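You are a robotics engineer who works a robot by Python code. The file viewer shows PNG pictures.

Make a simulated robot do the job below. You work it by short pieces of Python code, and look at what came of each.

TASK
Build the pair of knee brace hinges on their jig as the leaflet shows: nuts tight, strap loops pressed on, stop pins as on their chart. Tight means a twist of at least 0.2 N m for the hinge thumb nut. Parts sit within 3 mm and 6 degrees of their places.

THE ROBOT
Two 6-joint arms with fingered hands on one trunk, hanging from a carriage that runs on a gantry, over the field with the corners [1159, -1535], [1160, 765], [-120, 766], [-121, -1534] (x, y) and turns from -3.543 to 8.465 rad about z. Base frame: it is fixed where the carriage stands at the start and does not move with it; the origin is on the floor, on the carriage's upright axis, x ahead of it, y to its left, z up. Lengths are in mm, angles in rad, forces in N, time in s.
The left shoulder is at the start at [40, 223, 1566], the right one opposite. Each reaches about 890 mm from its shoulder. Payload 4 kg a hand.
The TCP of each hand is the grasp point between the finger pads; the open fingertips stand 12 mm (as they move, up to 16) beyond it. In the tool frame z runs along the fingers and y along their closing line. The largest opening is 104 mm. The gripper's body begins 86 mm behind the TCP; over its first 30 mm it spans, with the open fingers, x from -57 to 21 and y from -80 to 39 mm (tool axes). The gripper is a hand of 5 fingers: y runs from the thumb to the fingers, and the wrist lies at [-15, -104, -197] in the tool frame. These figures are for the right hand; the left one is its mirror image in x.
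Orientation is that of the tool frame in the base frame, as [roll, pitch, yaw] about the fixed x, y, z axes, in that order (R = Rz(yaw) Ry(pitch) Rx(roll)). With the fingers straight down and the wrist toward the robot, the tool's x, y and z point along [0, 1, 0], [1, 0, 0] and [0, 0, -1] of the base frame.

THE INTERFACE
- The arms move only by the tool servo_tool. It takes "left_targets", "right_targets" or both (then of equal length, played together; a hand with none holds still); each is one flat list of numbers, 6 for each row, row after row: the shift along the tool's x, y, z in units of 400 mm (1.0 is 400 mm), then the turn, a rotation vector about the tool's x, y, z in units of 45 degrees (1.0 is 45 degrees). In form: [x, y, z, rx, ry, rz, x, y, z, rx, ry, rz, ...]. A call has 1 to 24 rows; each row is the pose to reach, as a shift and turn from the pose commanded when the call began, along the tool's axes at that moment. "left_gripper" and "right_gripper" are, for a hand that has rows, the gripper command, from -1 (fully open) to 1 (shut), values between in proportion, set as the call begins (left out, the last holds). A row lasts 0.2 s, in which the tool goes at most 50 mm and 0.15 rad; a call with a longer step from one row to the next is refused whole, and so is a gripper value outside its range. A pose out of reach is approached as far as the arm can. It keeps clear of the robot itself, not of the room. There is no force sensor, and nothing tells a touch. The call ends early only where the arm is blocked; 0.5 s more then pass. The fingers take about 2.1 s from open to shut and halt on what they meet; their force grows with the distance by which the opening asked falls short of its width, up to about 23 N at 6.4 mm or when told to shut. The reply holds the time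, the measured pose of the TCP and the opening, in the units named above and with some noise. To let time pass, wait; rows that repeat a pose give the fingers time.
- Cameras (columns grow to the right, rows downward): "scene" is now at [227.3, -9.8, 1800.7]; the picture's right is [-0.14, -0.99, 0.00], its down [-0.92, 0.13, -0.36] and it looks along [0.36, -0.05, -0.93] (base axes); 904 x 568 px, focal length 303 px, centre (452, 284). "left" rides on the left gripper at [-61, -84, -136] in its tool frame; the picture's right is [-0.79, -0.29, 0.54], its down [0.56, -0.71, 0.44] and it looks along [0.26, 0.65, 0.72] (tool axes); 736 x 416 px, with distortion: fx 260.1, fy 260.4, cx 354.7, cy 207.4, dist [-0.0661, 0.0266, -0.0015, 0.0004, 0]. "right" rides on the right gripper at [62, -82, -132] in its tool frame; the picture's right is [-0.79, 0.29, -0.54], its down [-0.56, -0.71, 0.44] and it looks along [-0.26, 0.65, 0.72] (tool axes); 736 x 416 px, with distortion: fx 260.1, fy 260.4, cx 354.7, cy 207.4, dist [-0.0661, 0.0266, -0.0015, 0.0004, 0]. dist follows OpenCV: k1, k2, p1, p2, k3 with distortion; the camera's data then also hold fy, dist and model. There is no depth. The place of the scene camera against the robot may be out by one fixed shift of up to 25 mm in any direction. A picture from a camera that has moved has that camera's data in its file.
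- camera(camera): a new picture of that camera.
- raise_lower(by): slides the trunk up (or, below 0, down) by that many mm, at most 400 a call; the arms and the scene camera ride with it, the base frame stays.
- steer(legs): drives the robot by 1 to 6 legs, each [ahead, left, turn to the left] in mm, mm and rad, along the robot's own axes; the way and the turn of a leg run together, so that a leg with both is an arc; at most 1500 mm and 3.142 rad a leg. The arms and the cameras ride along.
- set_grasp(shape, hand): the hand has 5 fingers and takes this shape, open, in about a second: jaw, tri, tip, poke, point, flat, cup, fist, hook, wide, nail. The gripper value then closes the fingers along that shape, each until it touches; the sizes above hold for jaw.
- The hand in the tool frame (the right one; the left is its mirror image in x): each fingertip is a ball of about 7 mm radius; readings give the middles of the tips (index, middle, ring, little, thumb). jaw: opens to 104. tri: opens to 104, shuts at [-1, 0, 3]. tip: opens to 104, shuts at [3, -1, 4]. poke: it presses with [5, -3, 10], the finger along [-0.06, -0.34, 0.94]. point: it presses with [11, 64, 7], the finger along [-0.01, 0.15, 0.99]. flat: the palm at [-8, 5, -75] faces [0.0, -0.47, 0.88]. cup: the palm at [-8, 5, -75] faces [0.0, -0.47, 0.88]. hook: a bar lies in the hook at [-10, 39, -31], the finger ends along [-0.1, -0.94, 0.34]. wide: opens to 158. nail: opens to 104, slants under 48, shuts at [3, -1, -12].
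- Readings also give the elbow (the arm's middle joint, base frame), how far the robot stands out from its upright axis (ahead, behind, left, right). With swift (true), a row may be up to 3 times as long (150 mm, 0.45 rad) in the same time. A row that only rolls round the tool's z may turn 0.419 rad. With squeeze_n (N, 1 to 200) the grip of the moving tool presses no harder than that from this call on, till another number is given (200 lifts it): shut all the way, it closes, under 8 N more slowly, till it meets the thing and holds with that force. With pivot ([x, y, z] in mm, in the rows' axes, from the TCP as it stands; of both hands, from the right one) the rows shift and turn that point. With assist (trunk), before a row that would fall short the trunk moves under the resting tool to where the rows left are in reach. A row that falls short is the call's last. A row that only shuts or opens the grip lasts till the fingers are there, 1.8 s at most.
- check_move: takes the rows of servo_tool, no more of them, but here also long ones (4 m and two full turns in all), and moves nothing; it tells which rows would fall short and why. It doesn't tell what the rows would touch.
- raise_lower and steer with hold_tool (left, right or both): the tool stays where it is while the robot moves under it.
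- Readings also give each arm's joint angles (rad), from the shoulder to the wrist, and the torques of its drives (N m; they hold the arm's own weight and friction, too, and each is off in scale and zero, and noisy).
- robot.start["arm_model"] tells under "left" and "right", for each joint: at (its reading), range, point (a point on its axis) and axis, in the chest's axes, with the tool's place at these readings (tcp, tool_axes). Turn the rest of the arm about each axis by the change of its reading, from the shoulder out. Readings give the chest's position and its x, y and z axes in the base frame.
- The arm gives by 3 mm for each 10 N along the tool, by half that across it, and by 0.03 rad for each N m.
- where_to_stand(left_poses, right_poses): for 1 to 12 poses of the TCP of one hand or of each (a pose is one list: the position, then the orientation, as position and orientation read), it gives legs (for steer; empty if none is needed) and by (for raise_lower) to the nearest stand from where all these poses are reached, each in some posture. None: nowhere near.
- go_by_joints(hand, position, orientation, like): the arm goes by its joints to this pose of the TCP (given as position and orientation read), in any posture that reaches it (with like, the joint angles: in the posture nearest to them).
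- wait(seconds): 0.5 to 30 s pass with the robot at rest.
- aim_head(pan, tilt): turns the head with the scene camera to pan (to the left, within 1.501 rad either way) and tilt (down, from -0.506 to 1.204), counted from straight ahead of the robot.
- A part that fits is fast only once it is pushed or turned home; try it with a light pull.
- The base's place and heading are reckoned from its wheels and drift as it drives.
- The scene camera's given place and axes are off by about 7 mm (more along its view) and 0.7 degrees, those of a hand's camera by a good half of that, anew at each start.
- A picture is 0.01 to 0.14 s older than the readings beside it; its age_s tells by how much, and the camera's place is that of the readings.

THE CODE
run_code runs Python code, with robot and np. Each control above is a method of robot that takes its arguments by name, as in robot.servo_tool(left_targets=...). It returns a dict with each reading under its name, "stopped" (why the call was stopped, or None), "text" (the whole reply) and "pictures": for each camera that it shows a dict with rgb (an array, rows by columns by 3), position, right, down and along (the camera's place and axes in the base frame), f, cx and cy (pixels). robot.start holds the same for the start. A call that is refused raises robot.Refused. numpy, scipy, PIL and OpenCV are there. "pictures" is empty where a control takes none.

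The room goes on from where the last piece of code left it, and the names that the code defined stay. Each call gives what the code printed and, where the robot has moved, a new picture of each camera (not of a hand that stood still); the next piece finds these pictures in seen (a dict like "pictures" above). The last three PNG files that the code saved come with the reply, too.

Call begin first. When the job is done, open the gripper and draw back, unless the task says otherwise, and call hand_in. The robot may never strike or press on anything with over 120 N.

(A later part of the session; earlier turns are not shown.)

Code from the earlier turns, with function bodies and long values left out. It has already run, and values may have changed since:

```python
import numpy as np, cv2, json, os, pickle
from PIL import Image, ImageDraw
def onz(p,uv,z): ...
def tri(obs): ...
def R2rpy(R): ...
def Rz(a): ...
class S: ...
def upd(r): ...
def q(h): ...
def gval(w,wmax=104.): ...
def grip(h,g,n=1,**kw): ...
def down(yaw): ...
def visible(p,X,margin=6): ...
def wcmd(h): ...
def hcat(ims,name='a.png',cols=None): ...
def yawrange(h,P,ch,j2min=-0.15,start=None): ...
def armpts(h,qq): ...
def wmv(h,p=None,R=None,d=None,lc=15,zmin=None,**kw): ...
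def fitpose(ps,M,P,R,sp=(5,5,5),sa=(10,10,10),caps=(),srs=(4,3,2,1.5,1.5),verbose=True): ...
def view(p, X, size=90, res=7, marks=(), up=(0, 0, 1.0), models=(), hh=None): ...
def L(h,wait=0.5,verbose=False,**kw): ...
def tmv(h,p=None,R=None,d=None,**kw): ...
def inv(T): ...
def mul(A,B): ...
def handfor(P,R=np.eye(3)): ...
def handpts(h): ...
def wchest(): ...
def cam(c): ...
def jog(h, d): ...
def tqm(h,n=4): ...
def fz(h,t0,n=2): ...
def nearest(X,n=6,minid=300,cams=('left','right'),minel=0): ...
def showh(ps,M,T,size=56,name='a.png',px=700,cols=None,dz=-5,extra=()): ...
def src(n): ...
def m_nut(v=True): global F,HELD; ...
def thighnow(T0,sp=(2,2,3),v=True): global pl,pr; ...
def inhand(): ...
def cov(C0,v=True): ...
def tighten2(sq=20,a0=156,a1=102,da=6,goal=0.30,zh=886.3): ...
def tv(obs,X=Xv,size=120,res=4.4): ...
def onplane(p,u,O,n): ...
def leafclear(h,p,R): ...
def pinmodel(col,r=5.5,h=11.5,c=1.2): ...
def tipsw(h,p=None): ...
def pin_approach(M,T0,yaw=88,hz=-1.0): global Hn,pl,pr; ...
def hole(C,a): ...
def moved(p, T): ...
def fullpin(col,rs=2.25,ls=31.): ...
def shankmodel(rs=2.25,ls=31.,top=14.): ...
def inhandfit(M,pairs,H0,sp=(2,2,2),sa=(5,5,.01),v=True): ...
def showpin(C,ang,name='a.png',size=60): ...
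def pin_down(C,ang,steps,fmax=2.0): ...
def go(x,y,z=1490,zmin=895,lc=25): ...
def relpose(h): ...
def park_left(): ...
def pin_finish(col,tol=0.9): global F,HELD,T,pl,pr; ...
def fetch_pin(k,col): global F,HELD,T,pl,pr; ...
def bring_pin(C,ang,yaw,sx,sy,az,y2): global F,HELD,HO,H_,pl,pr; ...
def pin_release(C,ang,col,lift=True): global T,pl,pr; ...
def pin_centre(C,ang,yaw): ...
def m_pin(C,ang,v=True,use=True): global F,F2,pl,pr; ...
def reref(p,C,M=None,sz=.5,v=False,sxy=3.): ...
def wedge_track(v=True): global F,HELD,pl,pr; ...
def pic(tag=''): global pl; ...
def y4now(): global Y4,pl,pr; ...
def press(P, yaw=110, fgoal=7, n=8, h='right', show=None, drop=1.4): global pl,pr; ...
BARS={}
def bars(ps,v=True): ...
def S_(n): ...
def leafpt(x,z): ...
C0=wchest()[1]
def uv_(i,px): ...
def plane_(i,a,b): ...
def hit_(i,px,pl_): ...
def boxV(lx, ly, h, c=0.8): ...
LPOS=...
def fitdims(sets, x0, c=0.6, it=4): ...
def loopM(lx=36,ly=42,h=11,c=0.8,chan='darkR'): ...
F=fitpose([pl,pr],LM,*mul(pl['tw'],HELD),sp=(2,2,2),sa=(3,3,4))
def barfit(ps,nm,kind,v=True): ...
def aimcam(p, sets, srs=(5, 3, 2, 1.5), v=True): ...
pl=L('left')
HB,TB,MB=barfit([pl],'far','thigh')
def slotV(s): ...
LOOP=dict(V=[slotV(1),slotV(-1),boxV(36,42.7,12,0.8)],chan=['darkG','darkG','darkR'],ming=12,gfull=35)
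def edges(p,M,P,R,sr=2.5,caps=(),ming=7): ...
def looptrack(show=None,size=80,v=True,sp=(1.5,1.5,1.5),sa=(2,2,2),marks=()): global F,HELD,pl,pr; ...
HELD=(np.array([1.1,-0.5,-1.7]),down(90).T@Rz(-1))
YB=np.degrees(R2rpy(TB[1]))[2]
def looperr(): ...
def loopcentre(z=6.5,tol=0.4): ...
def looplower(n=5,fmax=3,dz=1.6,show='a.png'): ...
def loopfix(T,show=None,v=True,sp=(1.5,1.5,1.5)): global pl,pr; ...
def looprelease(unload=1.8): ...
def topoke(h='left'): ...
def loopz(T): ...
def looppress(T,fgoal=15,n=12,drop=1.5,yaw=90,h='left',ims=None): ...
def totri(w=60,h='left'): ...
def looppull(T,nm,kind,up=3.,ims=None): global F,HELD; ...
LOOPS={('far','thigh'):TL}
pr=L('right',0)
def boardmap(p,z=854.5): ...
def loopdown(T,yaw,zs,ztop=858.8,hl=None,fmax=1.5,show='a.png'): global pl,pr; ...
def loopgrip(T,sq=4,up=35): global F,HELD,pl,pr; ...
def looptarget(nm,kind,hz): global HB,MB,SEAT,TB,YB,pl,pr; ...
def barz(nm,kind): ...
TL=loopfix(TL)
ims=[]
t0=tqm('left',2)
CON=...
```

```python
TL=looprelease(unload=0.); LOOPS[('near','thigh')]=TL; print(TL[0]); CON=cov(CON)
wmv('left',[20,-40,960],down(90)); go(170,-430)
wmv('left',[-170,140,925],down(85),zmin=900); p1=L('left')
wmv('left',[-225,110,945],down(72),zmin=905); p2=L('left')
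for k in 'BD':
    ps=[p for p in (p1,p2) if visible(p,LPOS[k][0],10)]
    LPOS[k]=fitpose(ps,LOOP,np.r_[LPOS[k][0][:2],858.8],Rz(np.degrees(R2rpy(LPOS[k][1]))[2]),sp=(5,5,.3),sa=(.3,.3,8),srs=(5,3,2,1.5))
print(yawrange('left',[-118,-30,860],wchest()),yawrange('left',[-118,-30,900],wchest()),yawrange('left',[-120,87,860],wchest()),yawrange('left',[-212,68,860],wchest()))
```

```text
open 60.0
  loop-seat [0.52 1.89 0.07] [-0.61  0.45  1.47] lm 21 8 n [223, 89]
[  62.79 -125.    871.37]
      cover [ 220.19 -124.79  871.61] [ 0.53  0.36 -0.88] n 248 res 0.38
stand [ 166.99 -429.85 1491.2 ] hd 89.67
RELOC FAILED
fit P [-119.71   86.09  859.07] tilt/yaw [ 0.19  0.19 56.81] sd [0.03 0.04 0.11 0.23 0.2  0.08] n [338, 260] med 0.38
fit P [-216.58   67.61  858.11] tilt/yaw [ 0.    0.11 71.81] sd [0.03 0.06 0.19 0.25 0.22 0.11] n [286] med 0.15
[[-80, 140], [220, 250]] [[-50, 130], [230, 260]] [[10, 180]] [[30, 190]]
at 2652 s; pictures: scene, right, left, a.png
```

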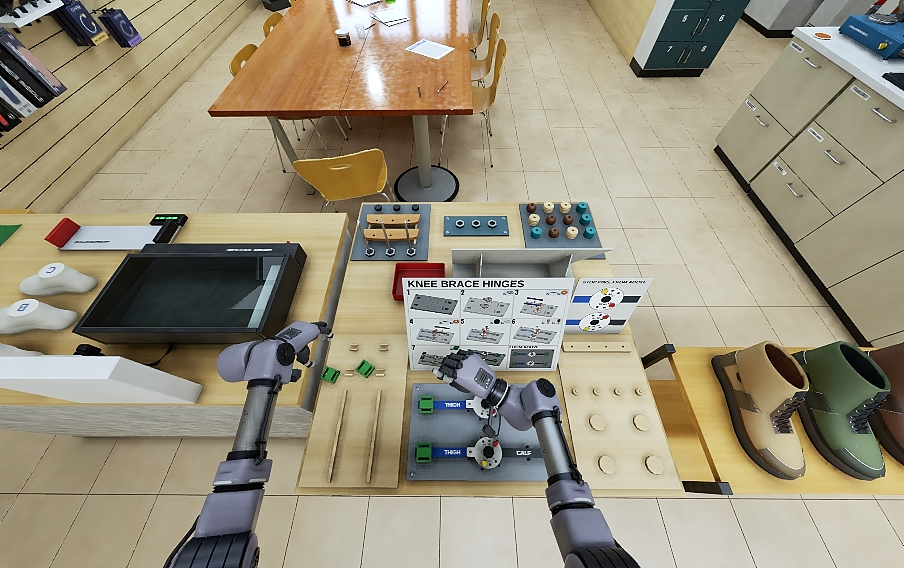

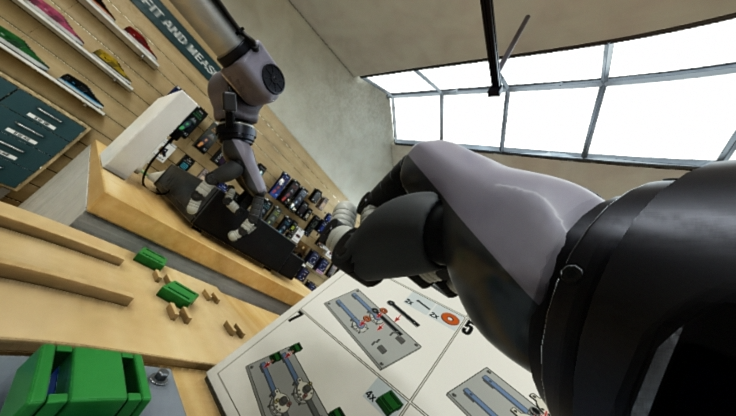

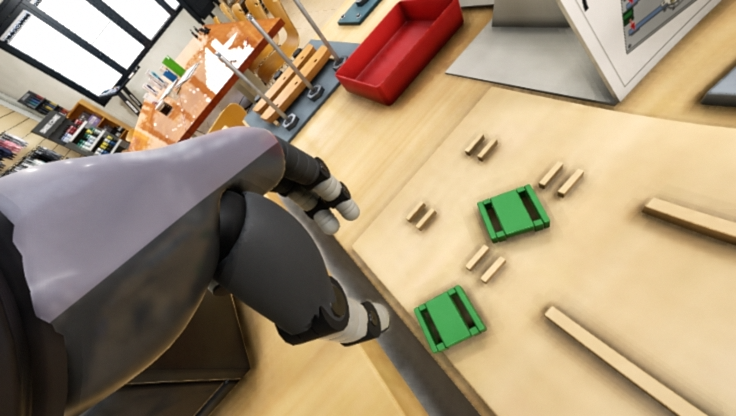

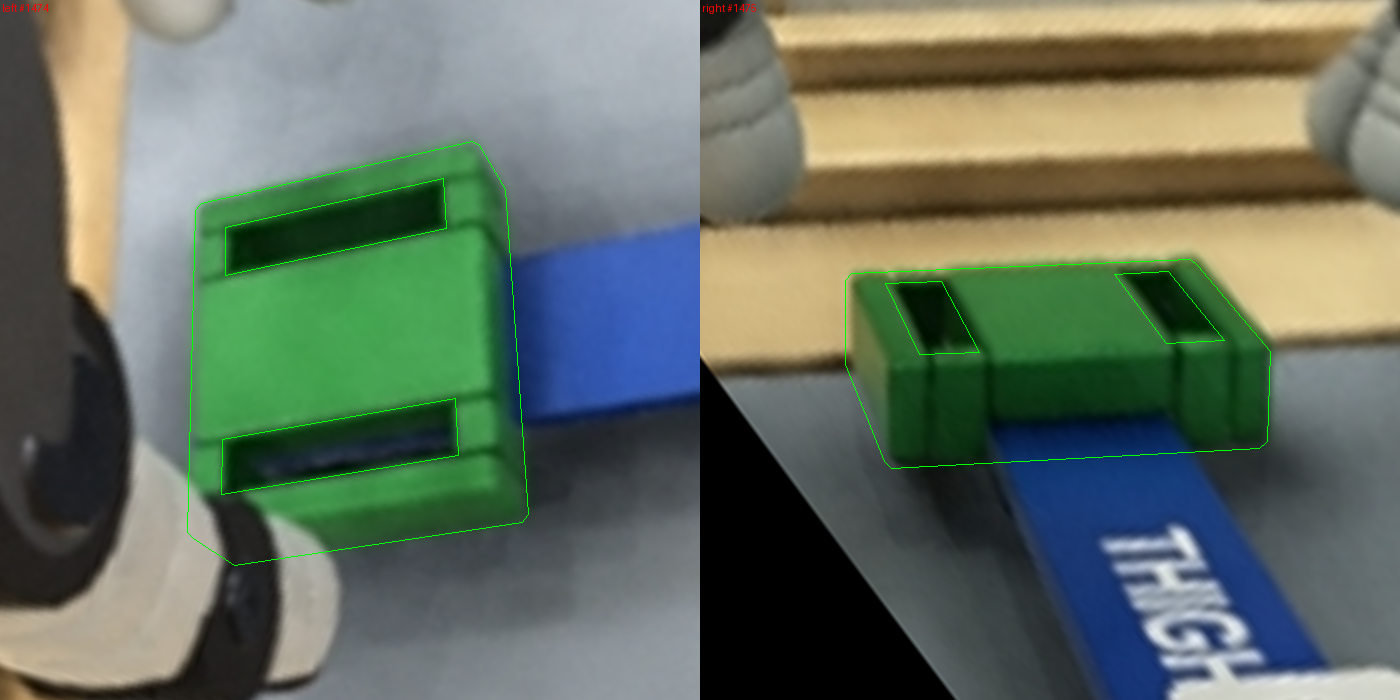

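```python
wmv('left',[-125,85,925],down(57),zmin=900); grip('left',gval(48),n=6); print(S.r['left_width'])
TB_=loopdown(LPOS['B'],56.8,[882,868,863.5,862,860.6],hl=[0.6,-0.7,0],fmax=1.4)
```

```text
47.4
 z 882 loop [-119.51   86.14  858.76] yaw 56.8 in hand [ 1.07 -0.76 21.6 ] f [0. 0. 0.]
 z 868 loop [-119.97   85.91  858.9 ] yaw 56.9 in hand [ 1.88 -1.66  8.62] f [0. 0. 0.]
 z 863.5 loop [-119.41   86.34  858.61] yaw 56.7 in hand [ 0.79 -1.14  3.54] f [-0.26 -0.53  1.32]
 z 862 loop [-120.21   85.97  858.9 ] yaw 56.7 in hand [ 0.89 -0.77  2.22] f [-0.14 -0.24  0.68]
 z 860.6 loop [-119.46   86.47  858.7 ] yaw 56.7 in hand [ 0.67 -0.96  1.24] f [-0.46 -0.7   2.85]
at 2665 s; pictures: scene, left, a.png
```

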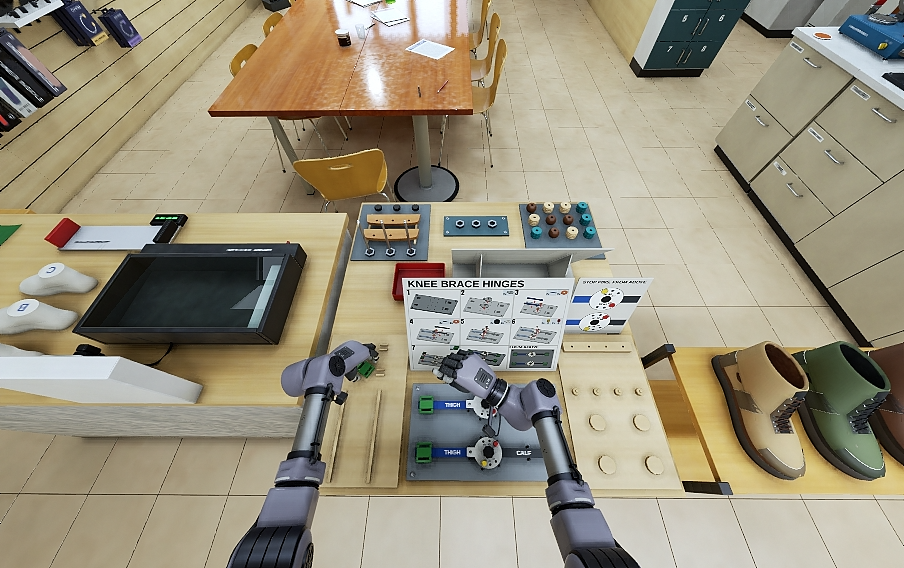

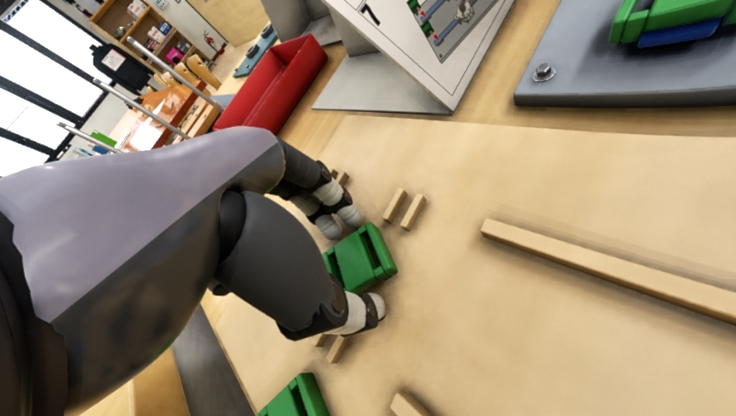

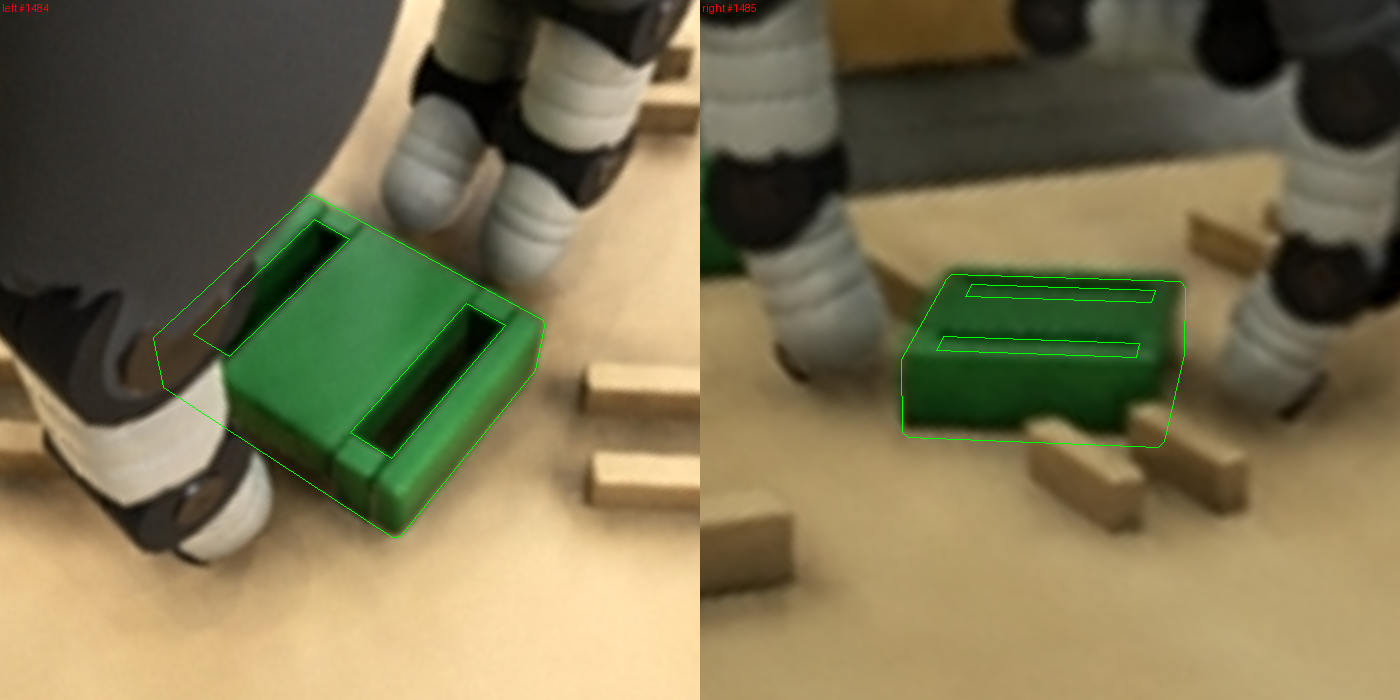

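```python
wmv('left',d=[0,0,1.1],step=2); loopgrip(TB_,sq=4,up=30)
```

```text
width 30.0 [[-7.0, 20.9, 4.2], [10.3, 22.7, 4.2], [-1.0, -26.4, 2.3]]
 held [ 0.92 -2.25  2.29] [ 0.   -0.4  89.09]
 held [ 0.81 -2.39  2.14] [ 0.29 -0.15 89.42] width 29.9
at 2670 s; pictures: scene, left, a.png
```

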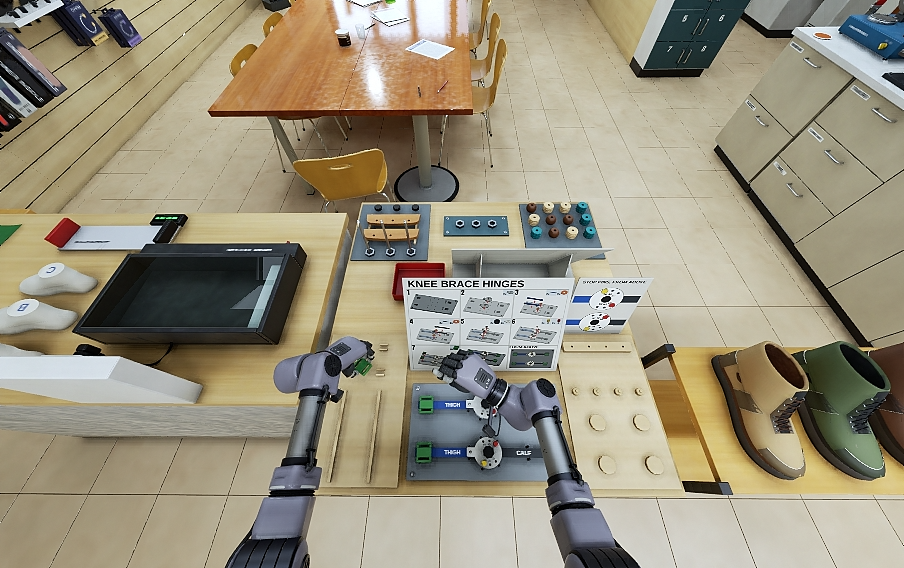

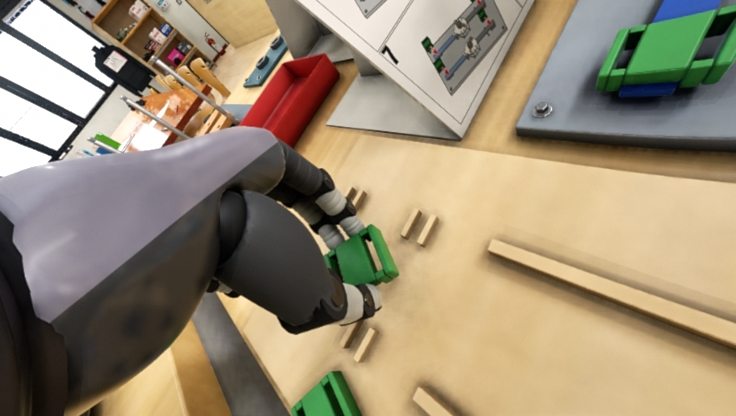

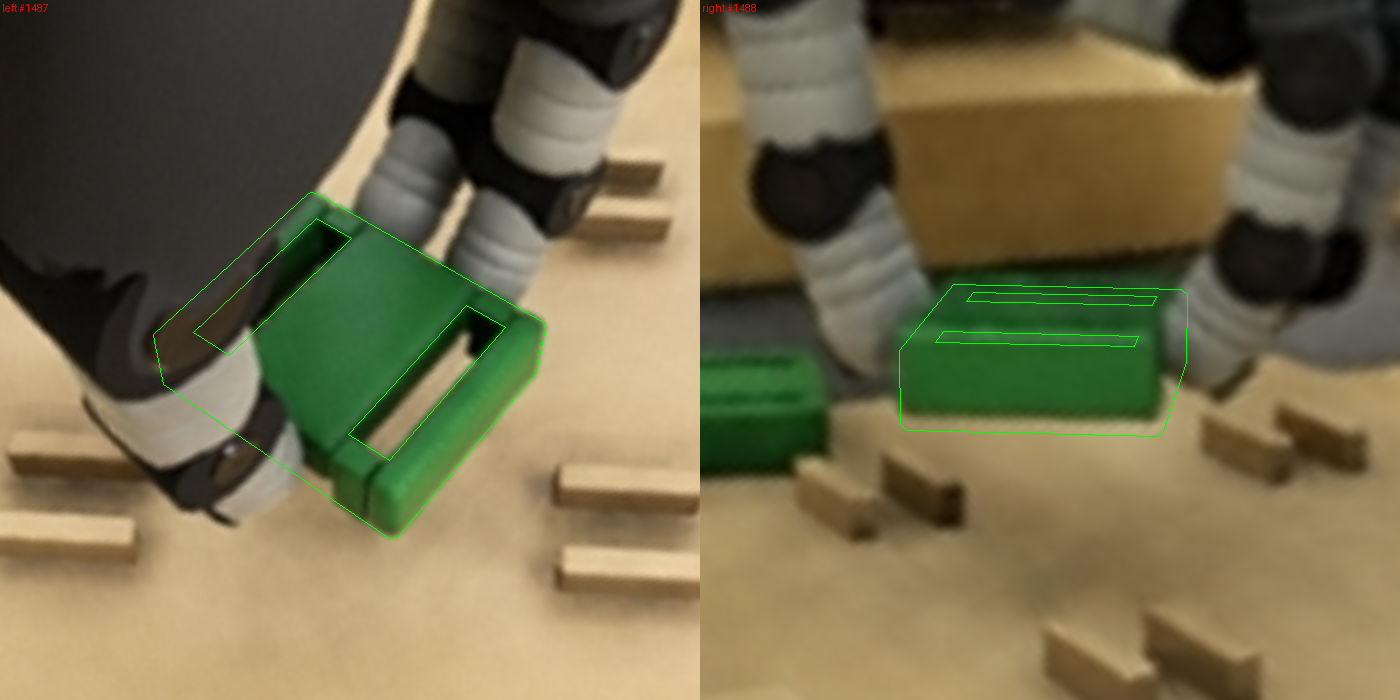

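```python
code='''
def loopset(xy,yaw,w=46):
    global F,pl,pr
    P=np.r_[xy,858.8]; Hp,HR=mul((P,Rz(yaw)),inv((HELD[0],down(90).T@Rz(np.degrees(R2rpy(down(90)@HELD[1]))[2]))))
    wmv('left',Hp+[0,0,26],HR); wmv('left',Hp+[0,0,5],HR,step=6); t0=tqm('left',2)
    for k in range(5):
        wmv('left',d=[0,0,-1.5],step=1.5); f=fz('left',t0,2)[0]; pl=L('left',0); F=mul(pl['tw'],HELD); print('   ',k,F[0],f)
        if f[2]>1.3 or F[0][2]<858.3: break
    grip('left',gval(w),n=1); upd(robot.wait(seconds=0.7)); wmv('left',d=[0,0,26],step=6)
    pl=L('left'); pr=L('right',0); T=fitpose([pl],LOOP,np.r_[F[0][:2],858.8],Rz(yaw),sp=(3,3,.3),sa=(.3,.3,5)); showh([pl,pr],LOOP,T,size=110); return T
'''
open('/workdir/runs/start0/lib26.py','a').write(code); exec(code)
print(yawrange('left',[-118,110,860],wchest()),yawrange('left',[-118,110,886],wchest()))
TB_=loopset([-118,110],21)
```

```text
[[30, 170]] [[10, 180]]
    0 [-117.16  109.89  861.06] [-0.27 -0.2   0.52]
    1 [-116.36  110.29  857.96] [-0.1  -0.09  0.23]
fit P [-116.83  109.36  859.13] tilt/yaw [ 0.19  0.02 20.23] sd [0.08 0.09 0.18 0.17 0.23 0.13] n [232] med 0.10
at 2681 s; pictures: scene, left, a.png
```

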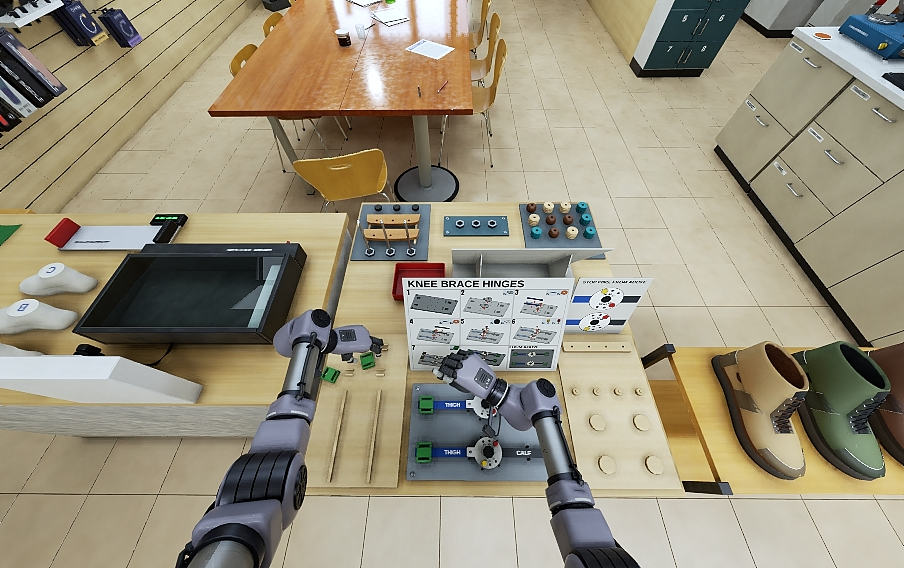

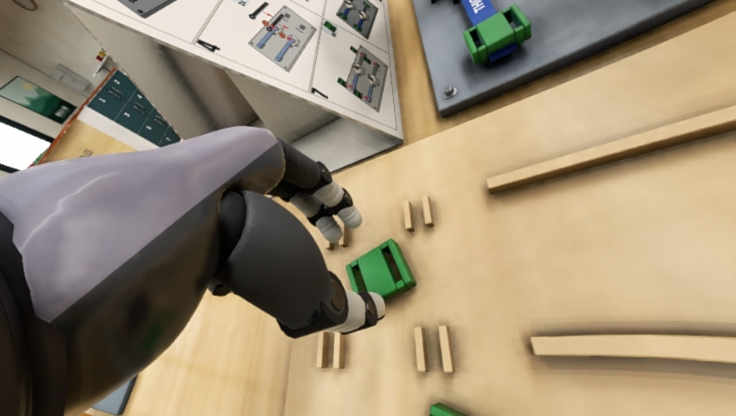

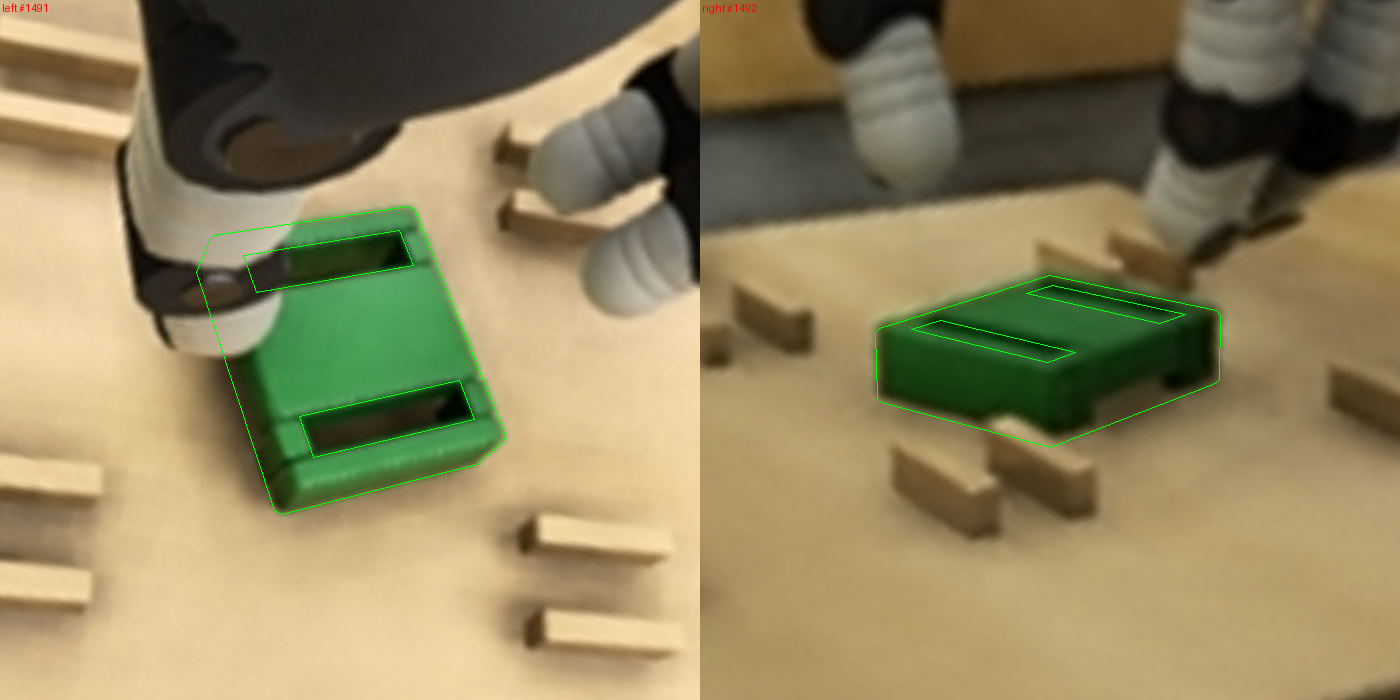

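```python
wmv('left',[-117,109,897],down(65),zmin=878); wmv('left',[-117,109,897],down(110),zmin=878); grip('left',gval(55),n=6)
TB_=loopdown(TB_,110.2,[880,868,863.5,862,860.6],hl=[0.6,-1.2,0],fmax=1.4)
```

```text
Traceback (most recent call last):
  File "code327", line 1, in <module>
    wmv('left',[-117,109,897],down(65),zmin=878); wmv('left',[-117,109,897],down(110),zmin=878); grip('left',gval(55),n=6)
    ~~~^^^^^^^^^^^^^^^^^^^^^^^^^^^^^^^^^^^^^^^^^
RuntimeError: z clearance
at 2681 s; pictures: none, as the robot has not moved
```

```python
wmv('left',d=[0,0,14],step=8)
wmv('left',[-117,109,899],down(65),zmin=878); wmv('left',[-117,109,899],down(110),zmin=878); grip('left',gval(55),n=6)
TB_=loopdown(TB_,110.2,[880,868,863.5,862,860.6],hl=[0.6,-1.2,0],fmax=1.4)
```

```text
z 880 loop [-116.92  109.63  858.38] yaw 19.9 in hand [ 1.29 -0.82 18.92] f [0. 0. 0.]
 z 868 loop [-117.52  109.22  858.2 ] yaw 19.9 in hand [ 0.15 -0.97  7.4 ] f [0. 0. 0.]
 z 863.5 loop [-117.18  109.71  858.04] yaw 20.0 in hand [-1.11 -0.29  3.36] f [-0.24  0.08  0.19]
 z 862 loop [-117.16  110.32  858.3 ] yaw 20.0 in hand [ 0.52 -0.75  2.1 ] f [-0.03 -0.41  0.9 ]
 z 860.6 loop [-116.89  108.99  858.37] yaw 19.9 in hand [ 0.52 -0.68  1.33] f [-0.2   0.54 -0.01]
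at 2697 s; pictures: scene, left, a.png
```

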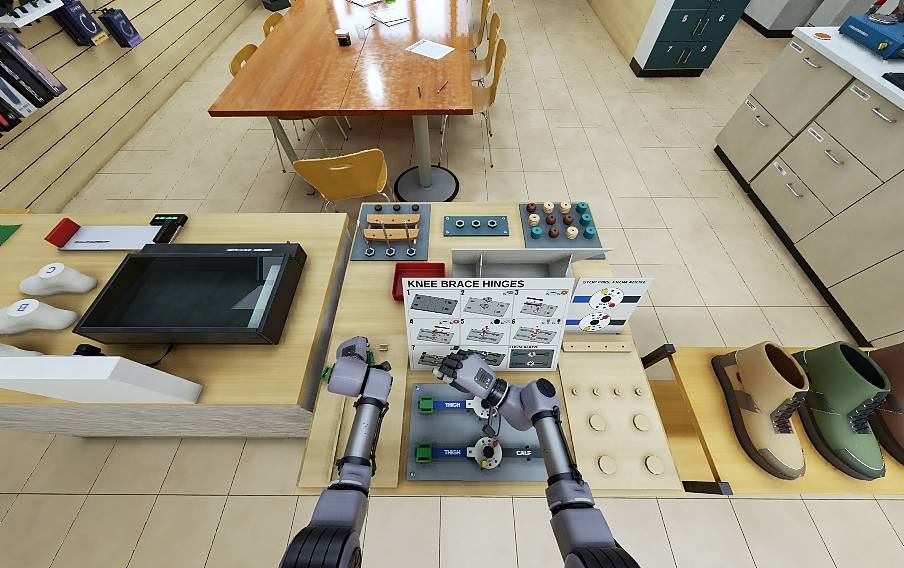

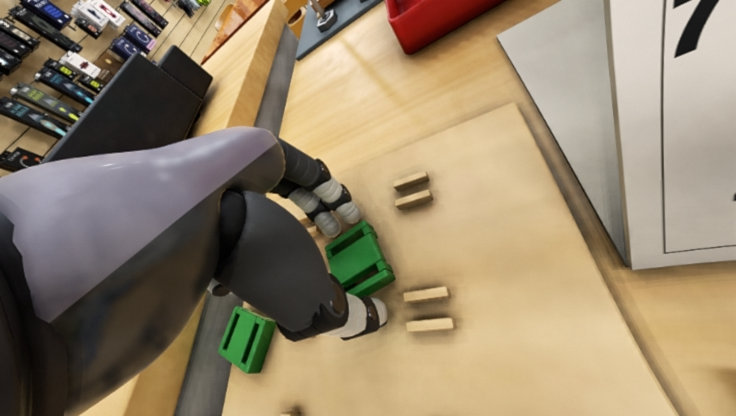

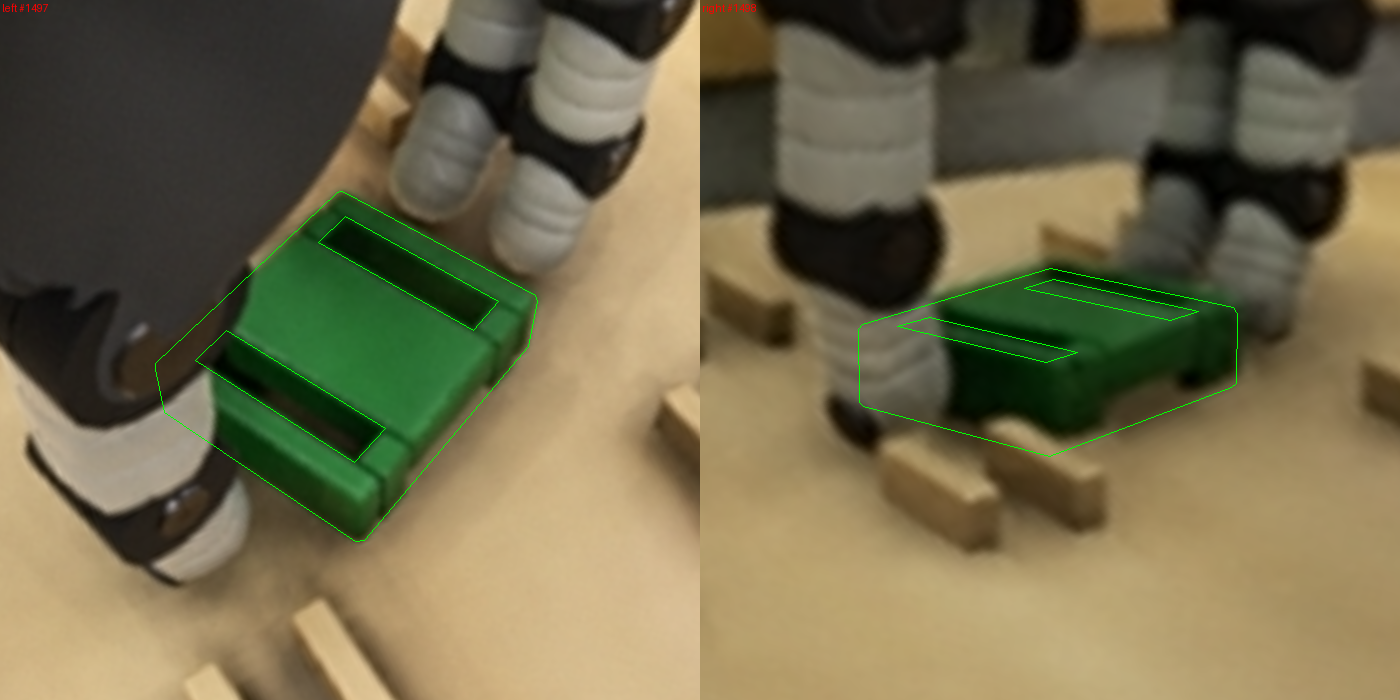

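```python
loopgrip(TB_,sq=4,up=40)
wmv('left',[-105,20,950],down(90),zmin=885)
Image.fromarray(S.pics[212]['rgb']).save('b.png')
sc=cam('scene'); Image.fromarray(sc['rgb']).save('c.png')
p_,R_=wcmd('right'); X=p_+handpts('right')@R_.T; d=np.array([610,-530,1490])-wchest()[0]
print((X+d).round()[np.argsort(X[:,2])[:14]]); print(armpts('right',q('right'))[2].round()+d)
for stp in ((600,-530),(615,-525),(630,-525)):
    ch=(np.array([stp[0],stp[1],1490.]),C0); print(stp,[yawrange('left',[358,y,z],ch) for y in(-14,-124) for z in(876,920)])
```

```text
width 38.1 [[-7.2, 26.6, 4.1], [9.5, 25.7, 4.5], [-0.2, -28.0, 3.0]]
 held [0.67 0.02 1.51] [-1.47  0.03  0.37]
 held [0.92 0.   1.26] [-1.17 -0.4   0.06] width 39.0
[[ 685. -191.  908.]
 [ 757.  -71.  914.]
 [ 619. -191.  931.]
 [ 645. -148.  933.]
 [ 555.  -84.  941.]
 [ 599.  -10.  945.]
 [ 761. -239.  952.]
 [ 657. -214.  953.]
 [ 683. -171.  955.]
 [ 833. -119.  958.]
 [ 599. -181.  976.]
 [ 625. -138.  978.]
 [ 644. -140.  993.]
 [ 688.  -66.  996.]]
[[ 762.12 -491.35 1490.3 ]
 [ 833.12 -491.35 1490.3 ]
 [ 819.12 -474.35 1389.3 ]
 [ 786.12 -405.35 1158.3 ]
 [ 777.12 -322.35 1098.3 ]
 [ 740.12 -143.35  976.3 ]
 [ 694.12 -116.35  986.3 ]]
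(600, -530) [[[-1, 119]], [[-21, 109]], [[-81, 99]], [[-41, 99]]]
(615, -525) [[[-1, 129]], [[-21, 119]], [[-81, 119], [249, 249]], [[-41, 109]]]
(630, -525) [[[-1, 149]], [[-21, 139], [219, 219]], [[-81, 129], [229, 249]], [[-41, 119], [239, 239]]]
at 2703 s; pictures: scene, left, a.png, b.png, c.png
```

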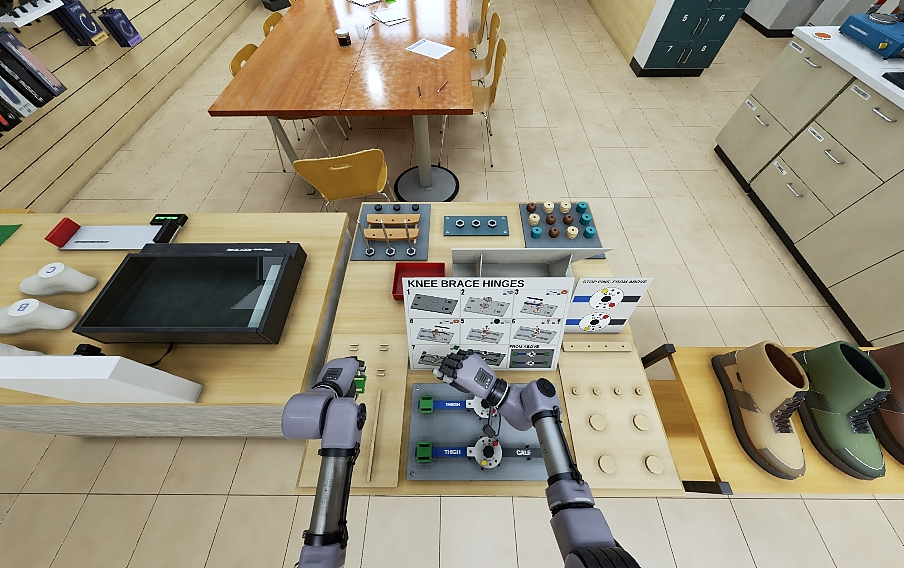

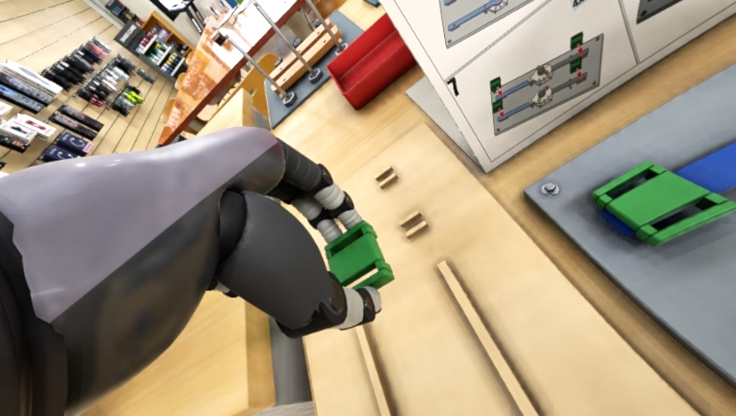

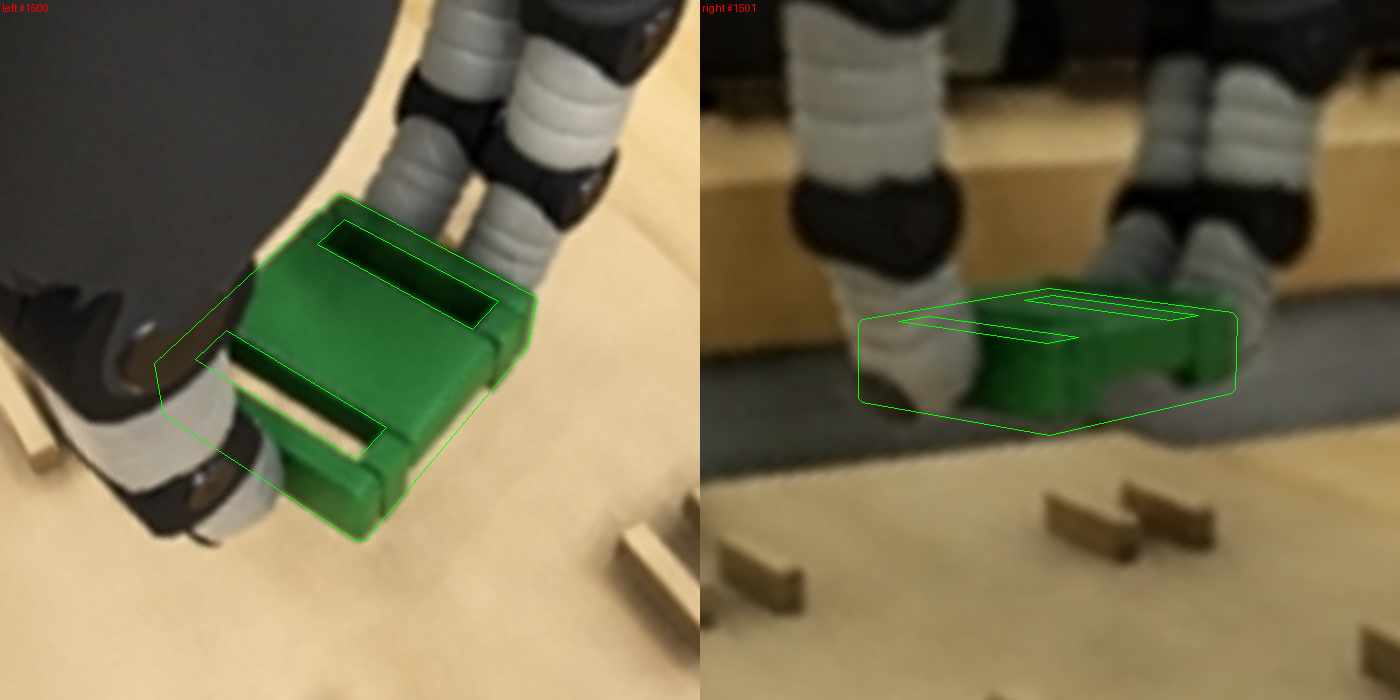

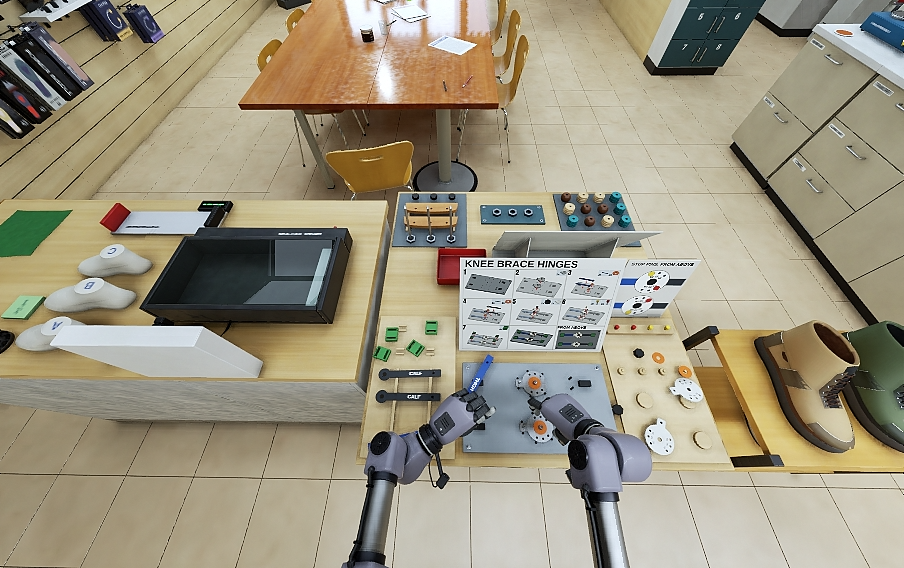

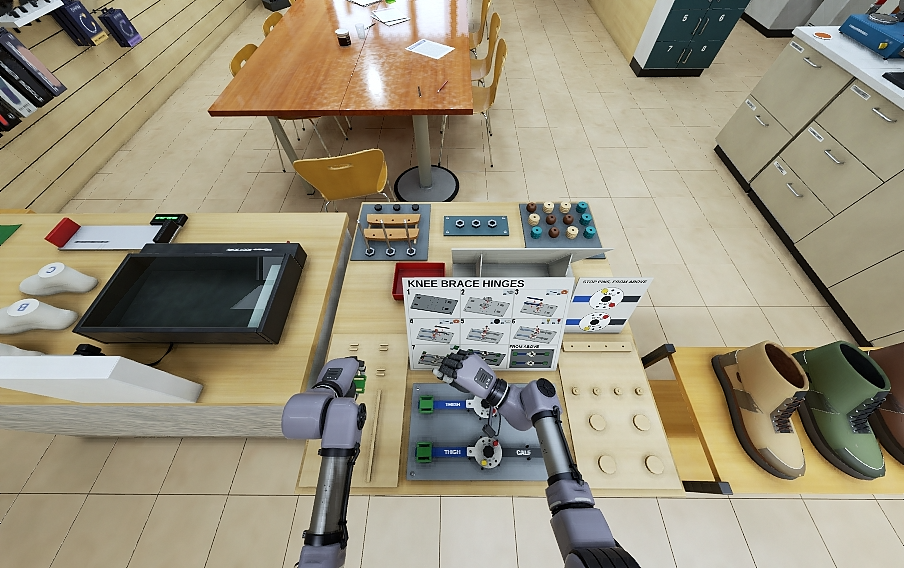

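```python
s0=S.pics[212]
for nm_,a,b in (('near post top',(779,461),(728,489)),('far post top',(715,330),(670,349)),('sole left heel',(755,345),(711,365)),('toe',(843,452),(786,481)),('collar left',(813,325),(766,345))):
    print(nm_,tri([(s0,np.array(a,float)),(sc,np.array(b,float))]), onz(sc,np.array(b,float),880).round())
```

```text
near post top (array([ 767.09, -210.55,  947.79]), [0.78, 0.79]) [ 818. -212.  880.]
far post top (array([741.94,  94.85, 980.41]), [0.41, 0.41]) [817. 133. 880.]
sole left heel (array([837.55,  55.14, 970.89]), [0.12, 0.13]) [916.  84. 880.]
toe (array([ 814.67, -197.18, 1043.3 ]), [2.36, 2.37]) [ 964. -197.  880.]
collar left (array([ 913.49,   73.24, 1059.74]), [0.75, 0.75]) [1109.  142.  880.]
at 2703 s; pictures: none, as the robot has not moved
```

```python
ims=[]
for X in ([745,-200,915],[745,120,915]):
    ps=nearest(np.array(X,float),n=3,minid=0); print([(p['id'],p['position'].round()) for p in ps])
    for p in ps: ims.append(view(p,X,200,2.5,marks=[np.array([X]),(np.array([X,np.array(X)-[0,0,60]]),(0,255,0))]))
hcat(ims,'a.png',3)
```

```text
[(531, array([ 245., -194.,  952.])), (88, array([ 483., -124., 1045.]))]
[(882, array([242., -55., 964.]))]
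at 2703 s; pictures: a.png
```

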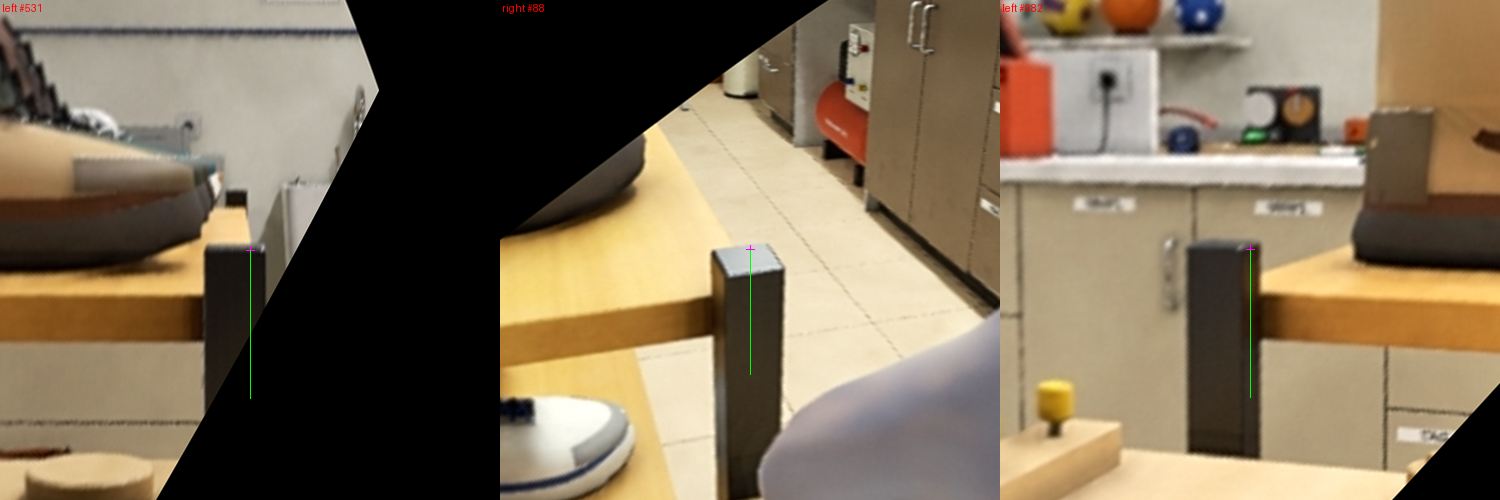

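```python
wmv('right',d=[4,-4,38]); print(q('right'))
go(603,-528)
BARS[('far','calf')]=(BARS[('far','calf')][0],Rz(-0.3))
print(wcmd('left')[0])
looptarget('far','calf',915)
```

```text
[ 0.07 -0.16  0.    1.33  1.72 -1.06 -1.91]
stand [ 606.04 -526.3  1491.  ] hd 90.04
  reloc right n 88 med 0.07 dp [-1.12 -2.25  0.98] [-0.03  0.01 -0.21]
  reloc left n 61 med 0.05 dp [-1.67 -1.82  2.1 ] [ 0.05 -0.09 -0.19]
  WB yaw -0.05 shift at the jig [-0.88  0.01  0.93] chest [ 603.   -528.94 1492.53]
[329.41 -80.59 947.63]
 bar far calf hole [358.25 -13.78 868.38] rpy [-0.01  0.01 -0.31] n [43]
 bar far calf hole [358.26 -13.88 868.68] rpy [-0.11 -0.1  -0.32] n [44, 39]
  lm 43 47
at 2710 s; pictures: scene, right, left, a.png
```

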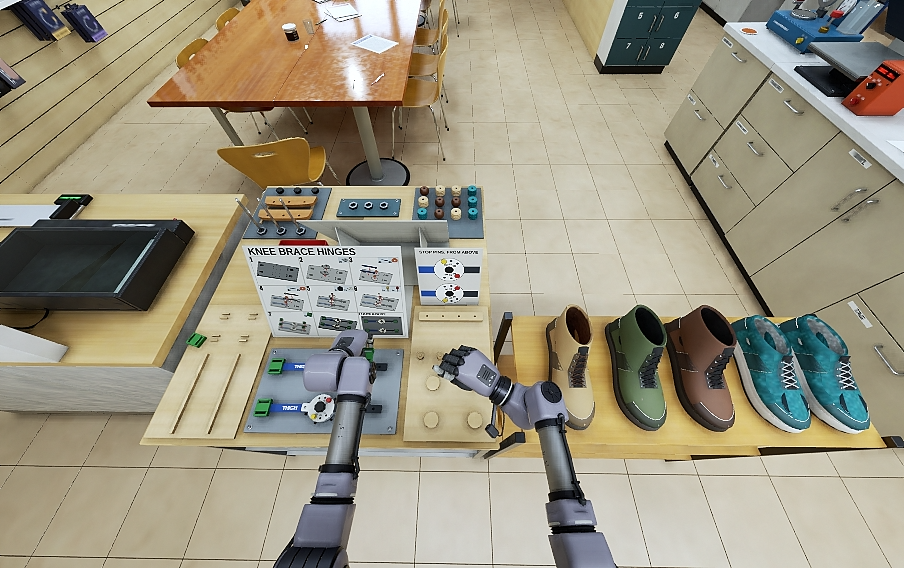

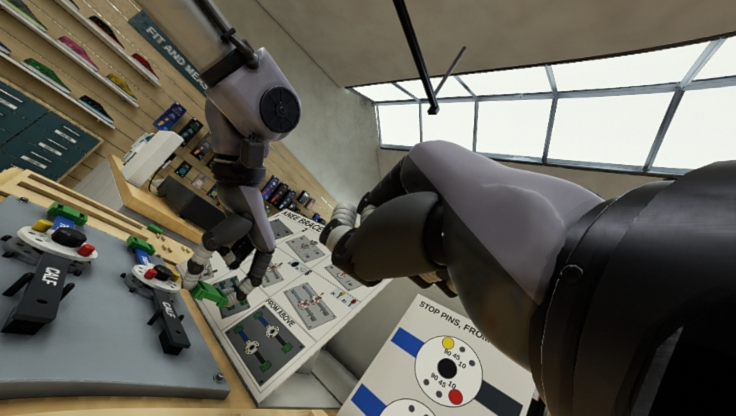

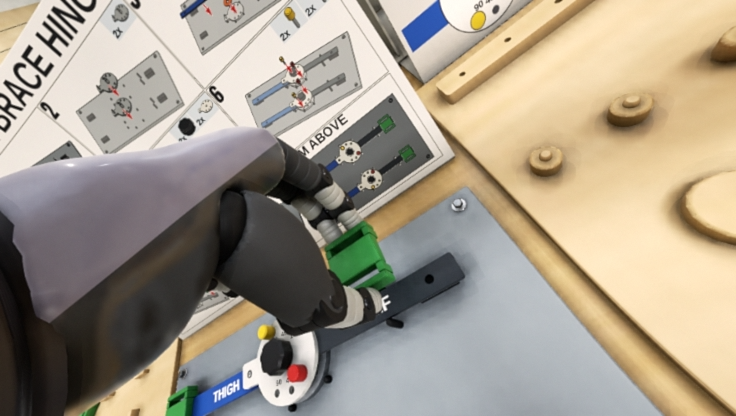

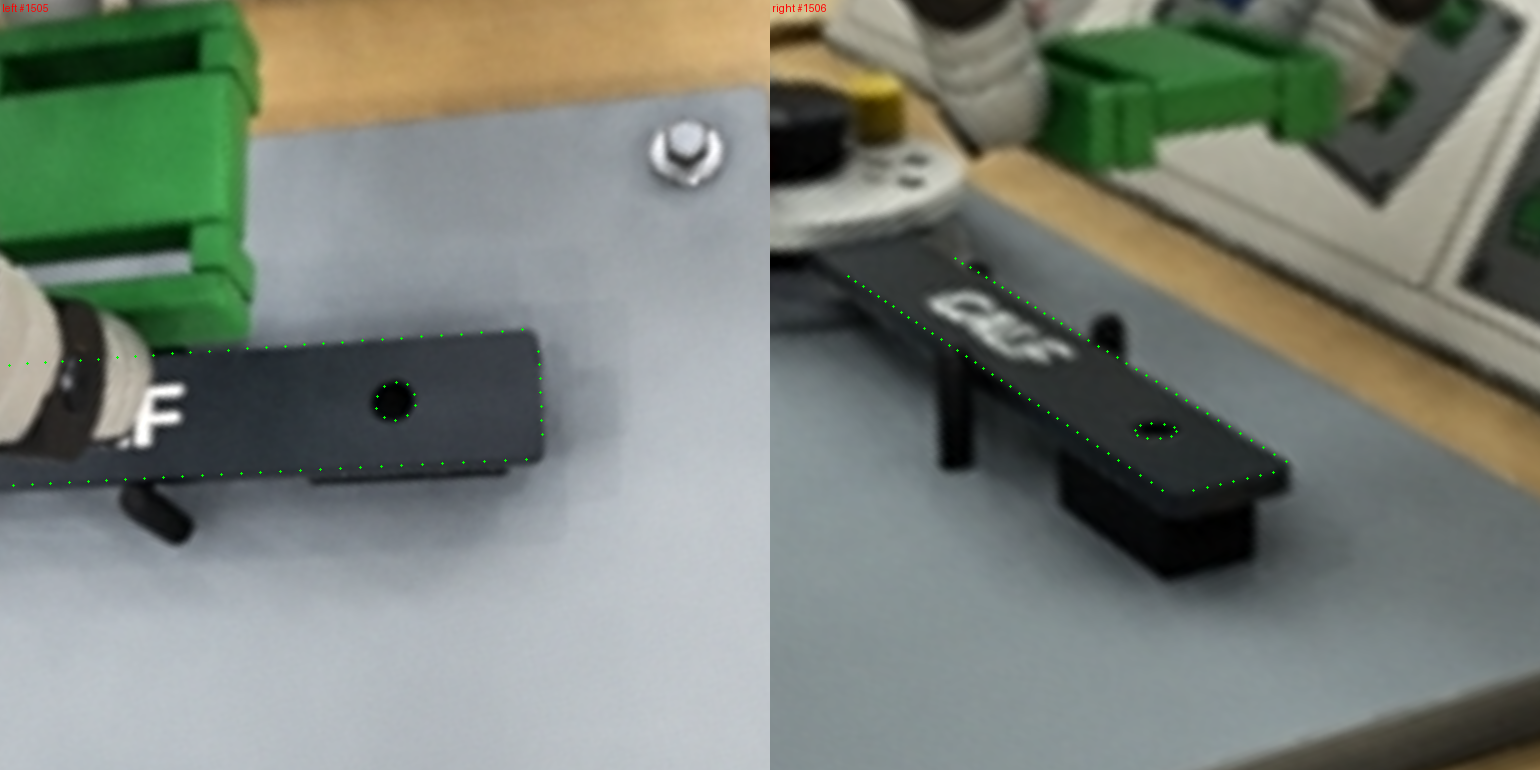

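```python
SEAT=np.r_[HB[:2]+[-0.1,0],868.5+8.7]
tmv('left',*handfor(SEAT+[0,0,16],Rz(YB)),step=12); looptrack(sp=(2,2,2),sa=(4,4,4))
tmv('left',*handfor(SEAT+[0,0,9],Rz(YB)),step=6); looptrack()
ok=loopcentre(z=6,tol=0.5); showh([pl,pr],LOOP,F,size=80)
```

```text
loop [358.25 -16.78 894.13] [ 0.81  0.12 -0.55] held [ 0.79 -0.96  0.91] lm 36 45 n [161, 37] w 37.8
  loop [357.56 -13.44 886.89] [-0.08 -0.49 -0.54] held [ 0.63 -1.19  0.54] lm 30 46 n [157, 38] w 37.8
  loop [358.65 -12.72 882.23] [-0.11  0.14  0.01] held [ 0.63 -1.16  0.58] lm 29 45 n [156, 39] w 37.2
   centre 0 err [1.07 1.39]
   centre 1 err [-0.88 -0.28]
   centre 2 err [-0.01 -1.15]
   centre 3 err [-0.23 -1.31]
   centre 4 err [-0.24 -0.45]
  centred True [-0.23 -0.39  5.11] [-0.3   0.08  0.33]
at 2721 s; pictures: scene, left, a.png
```

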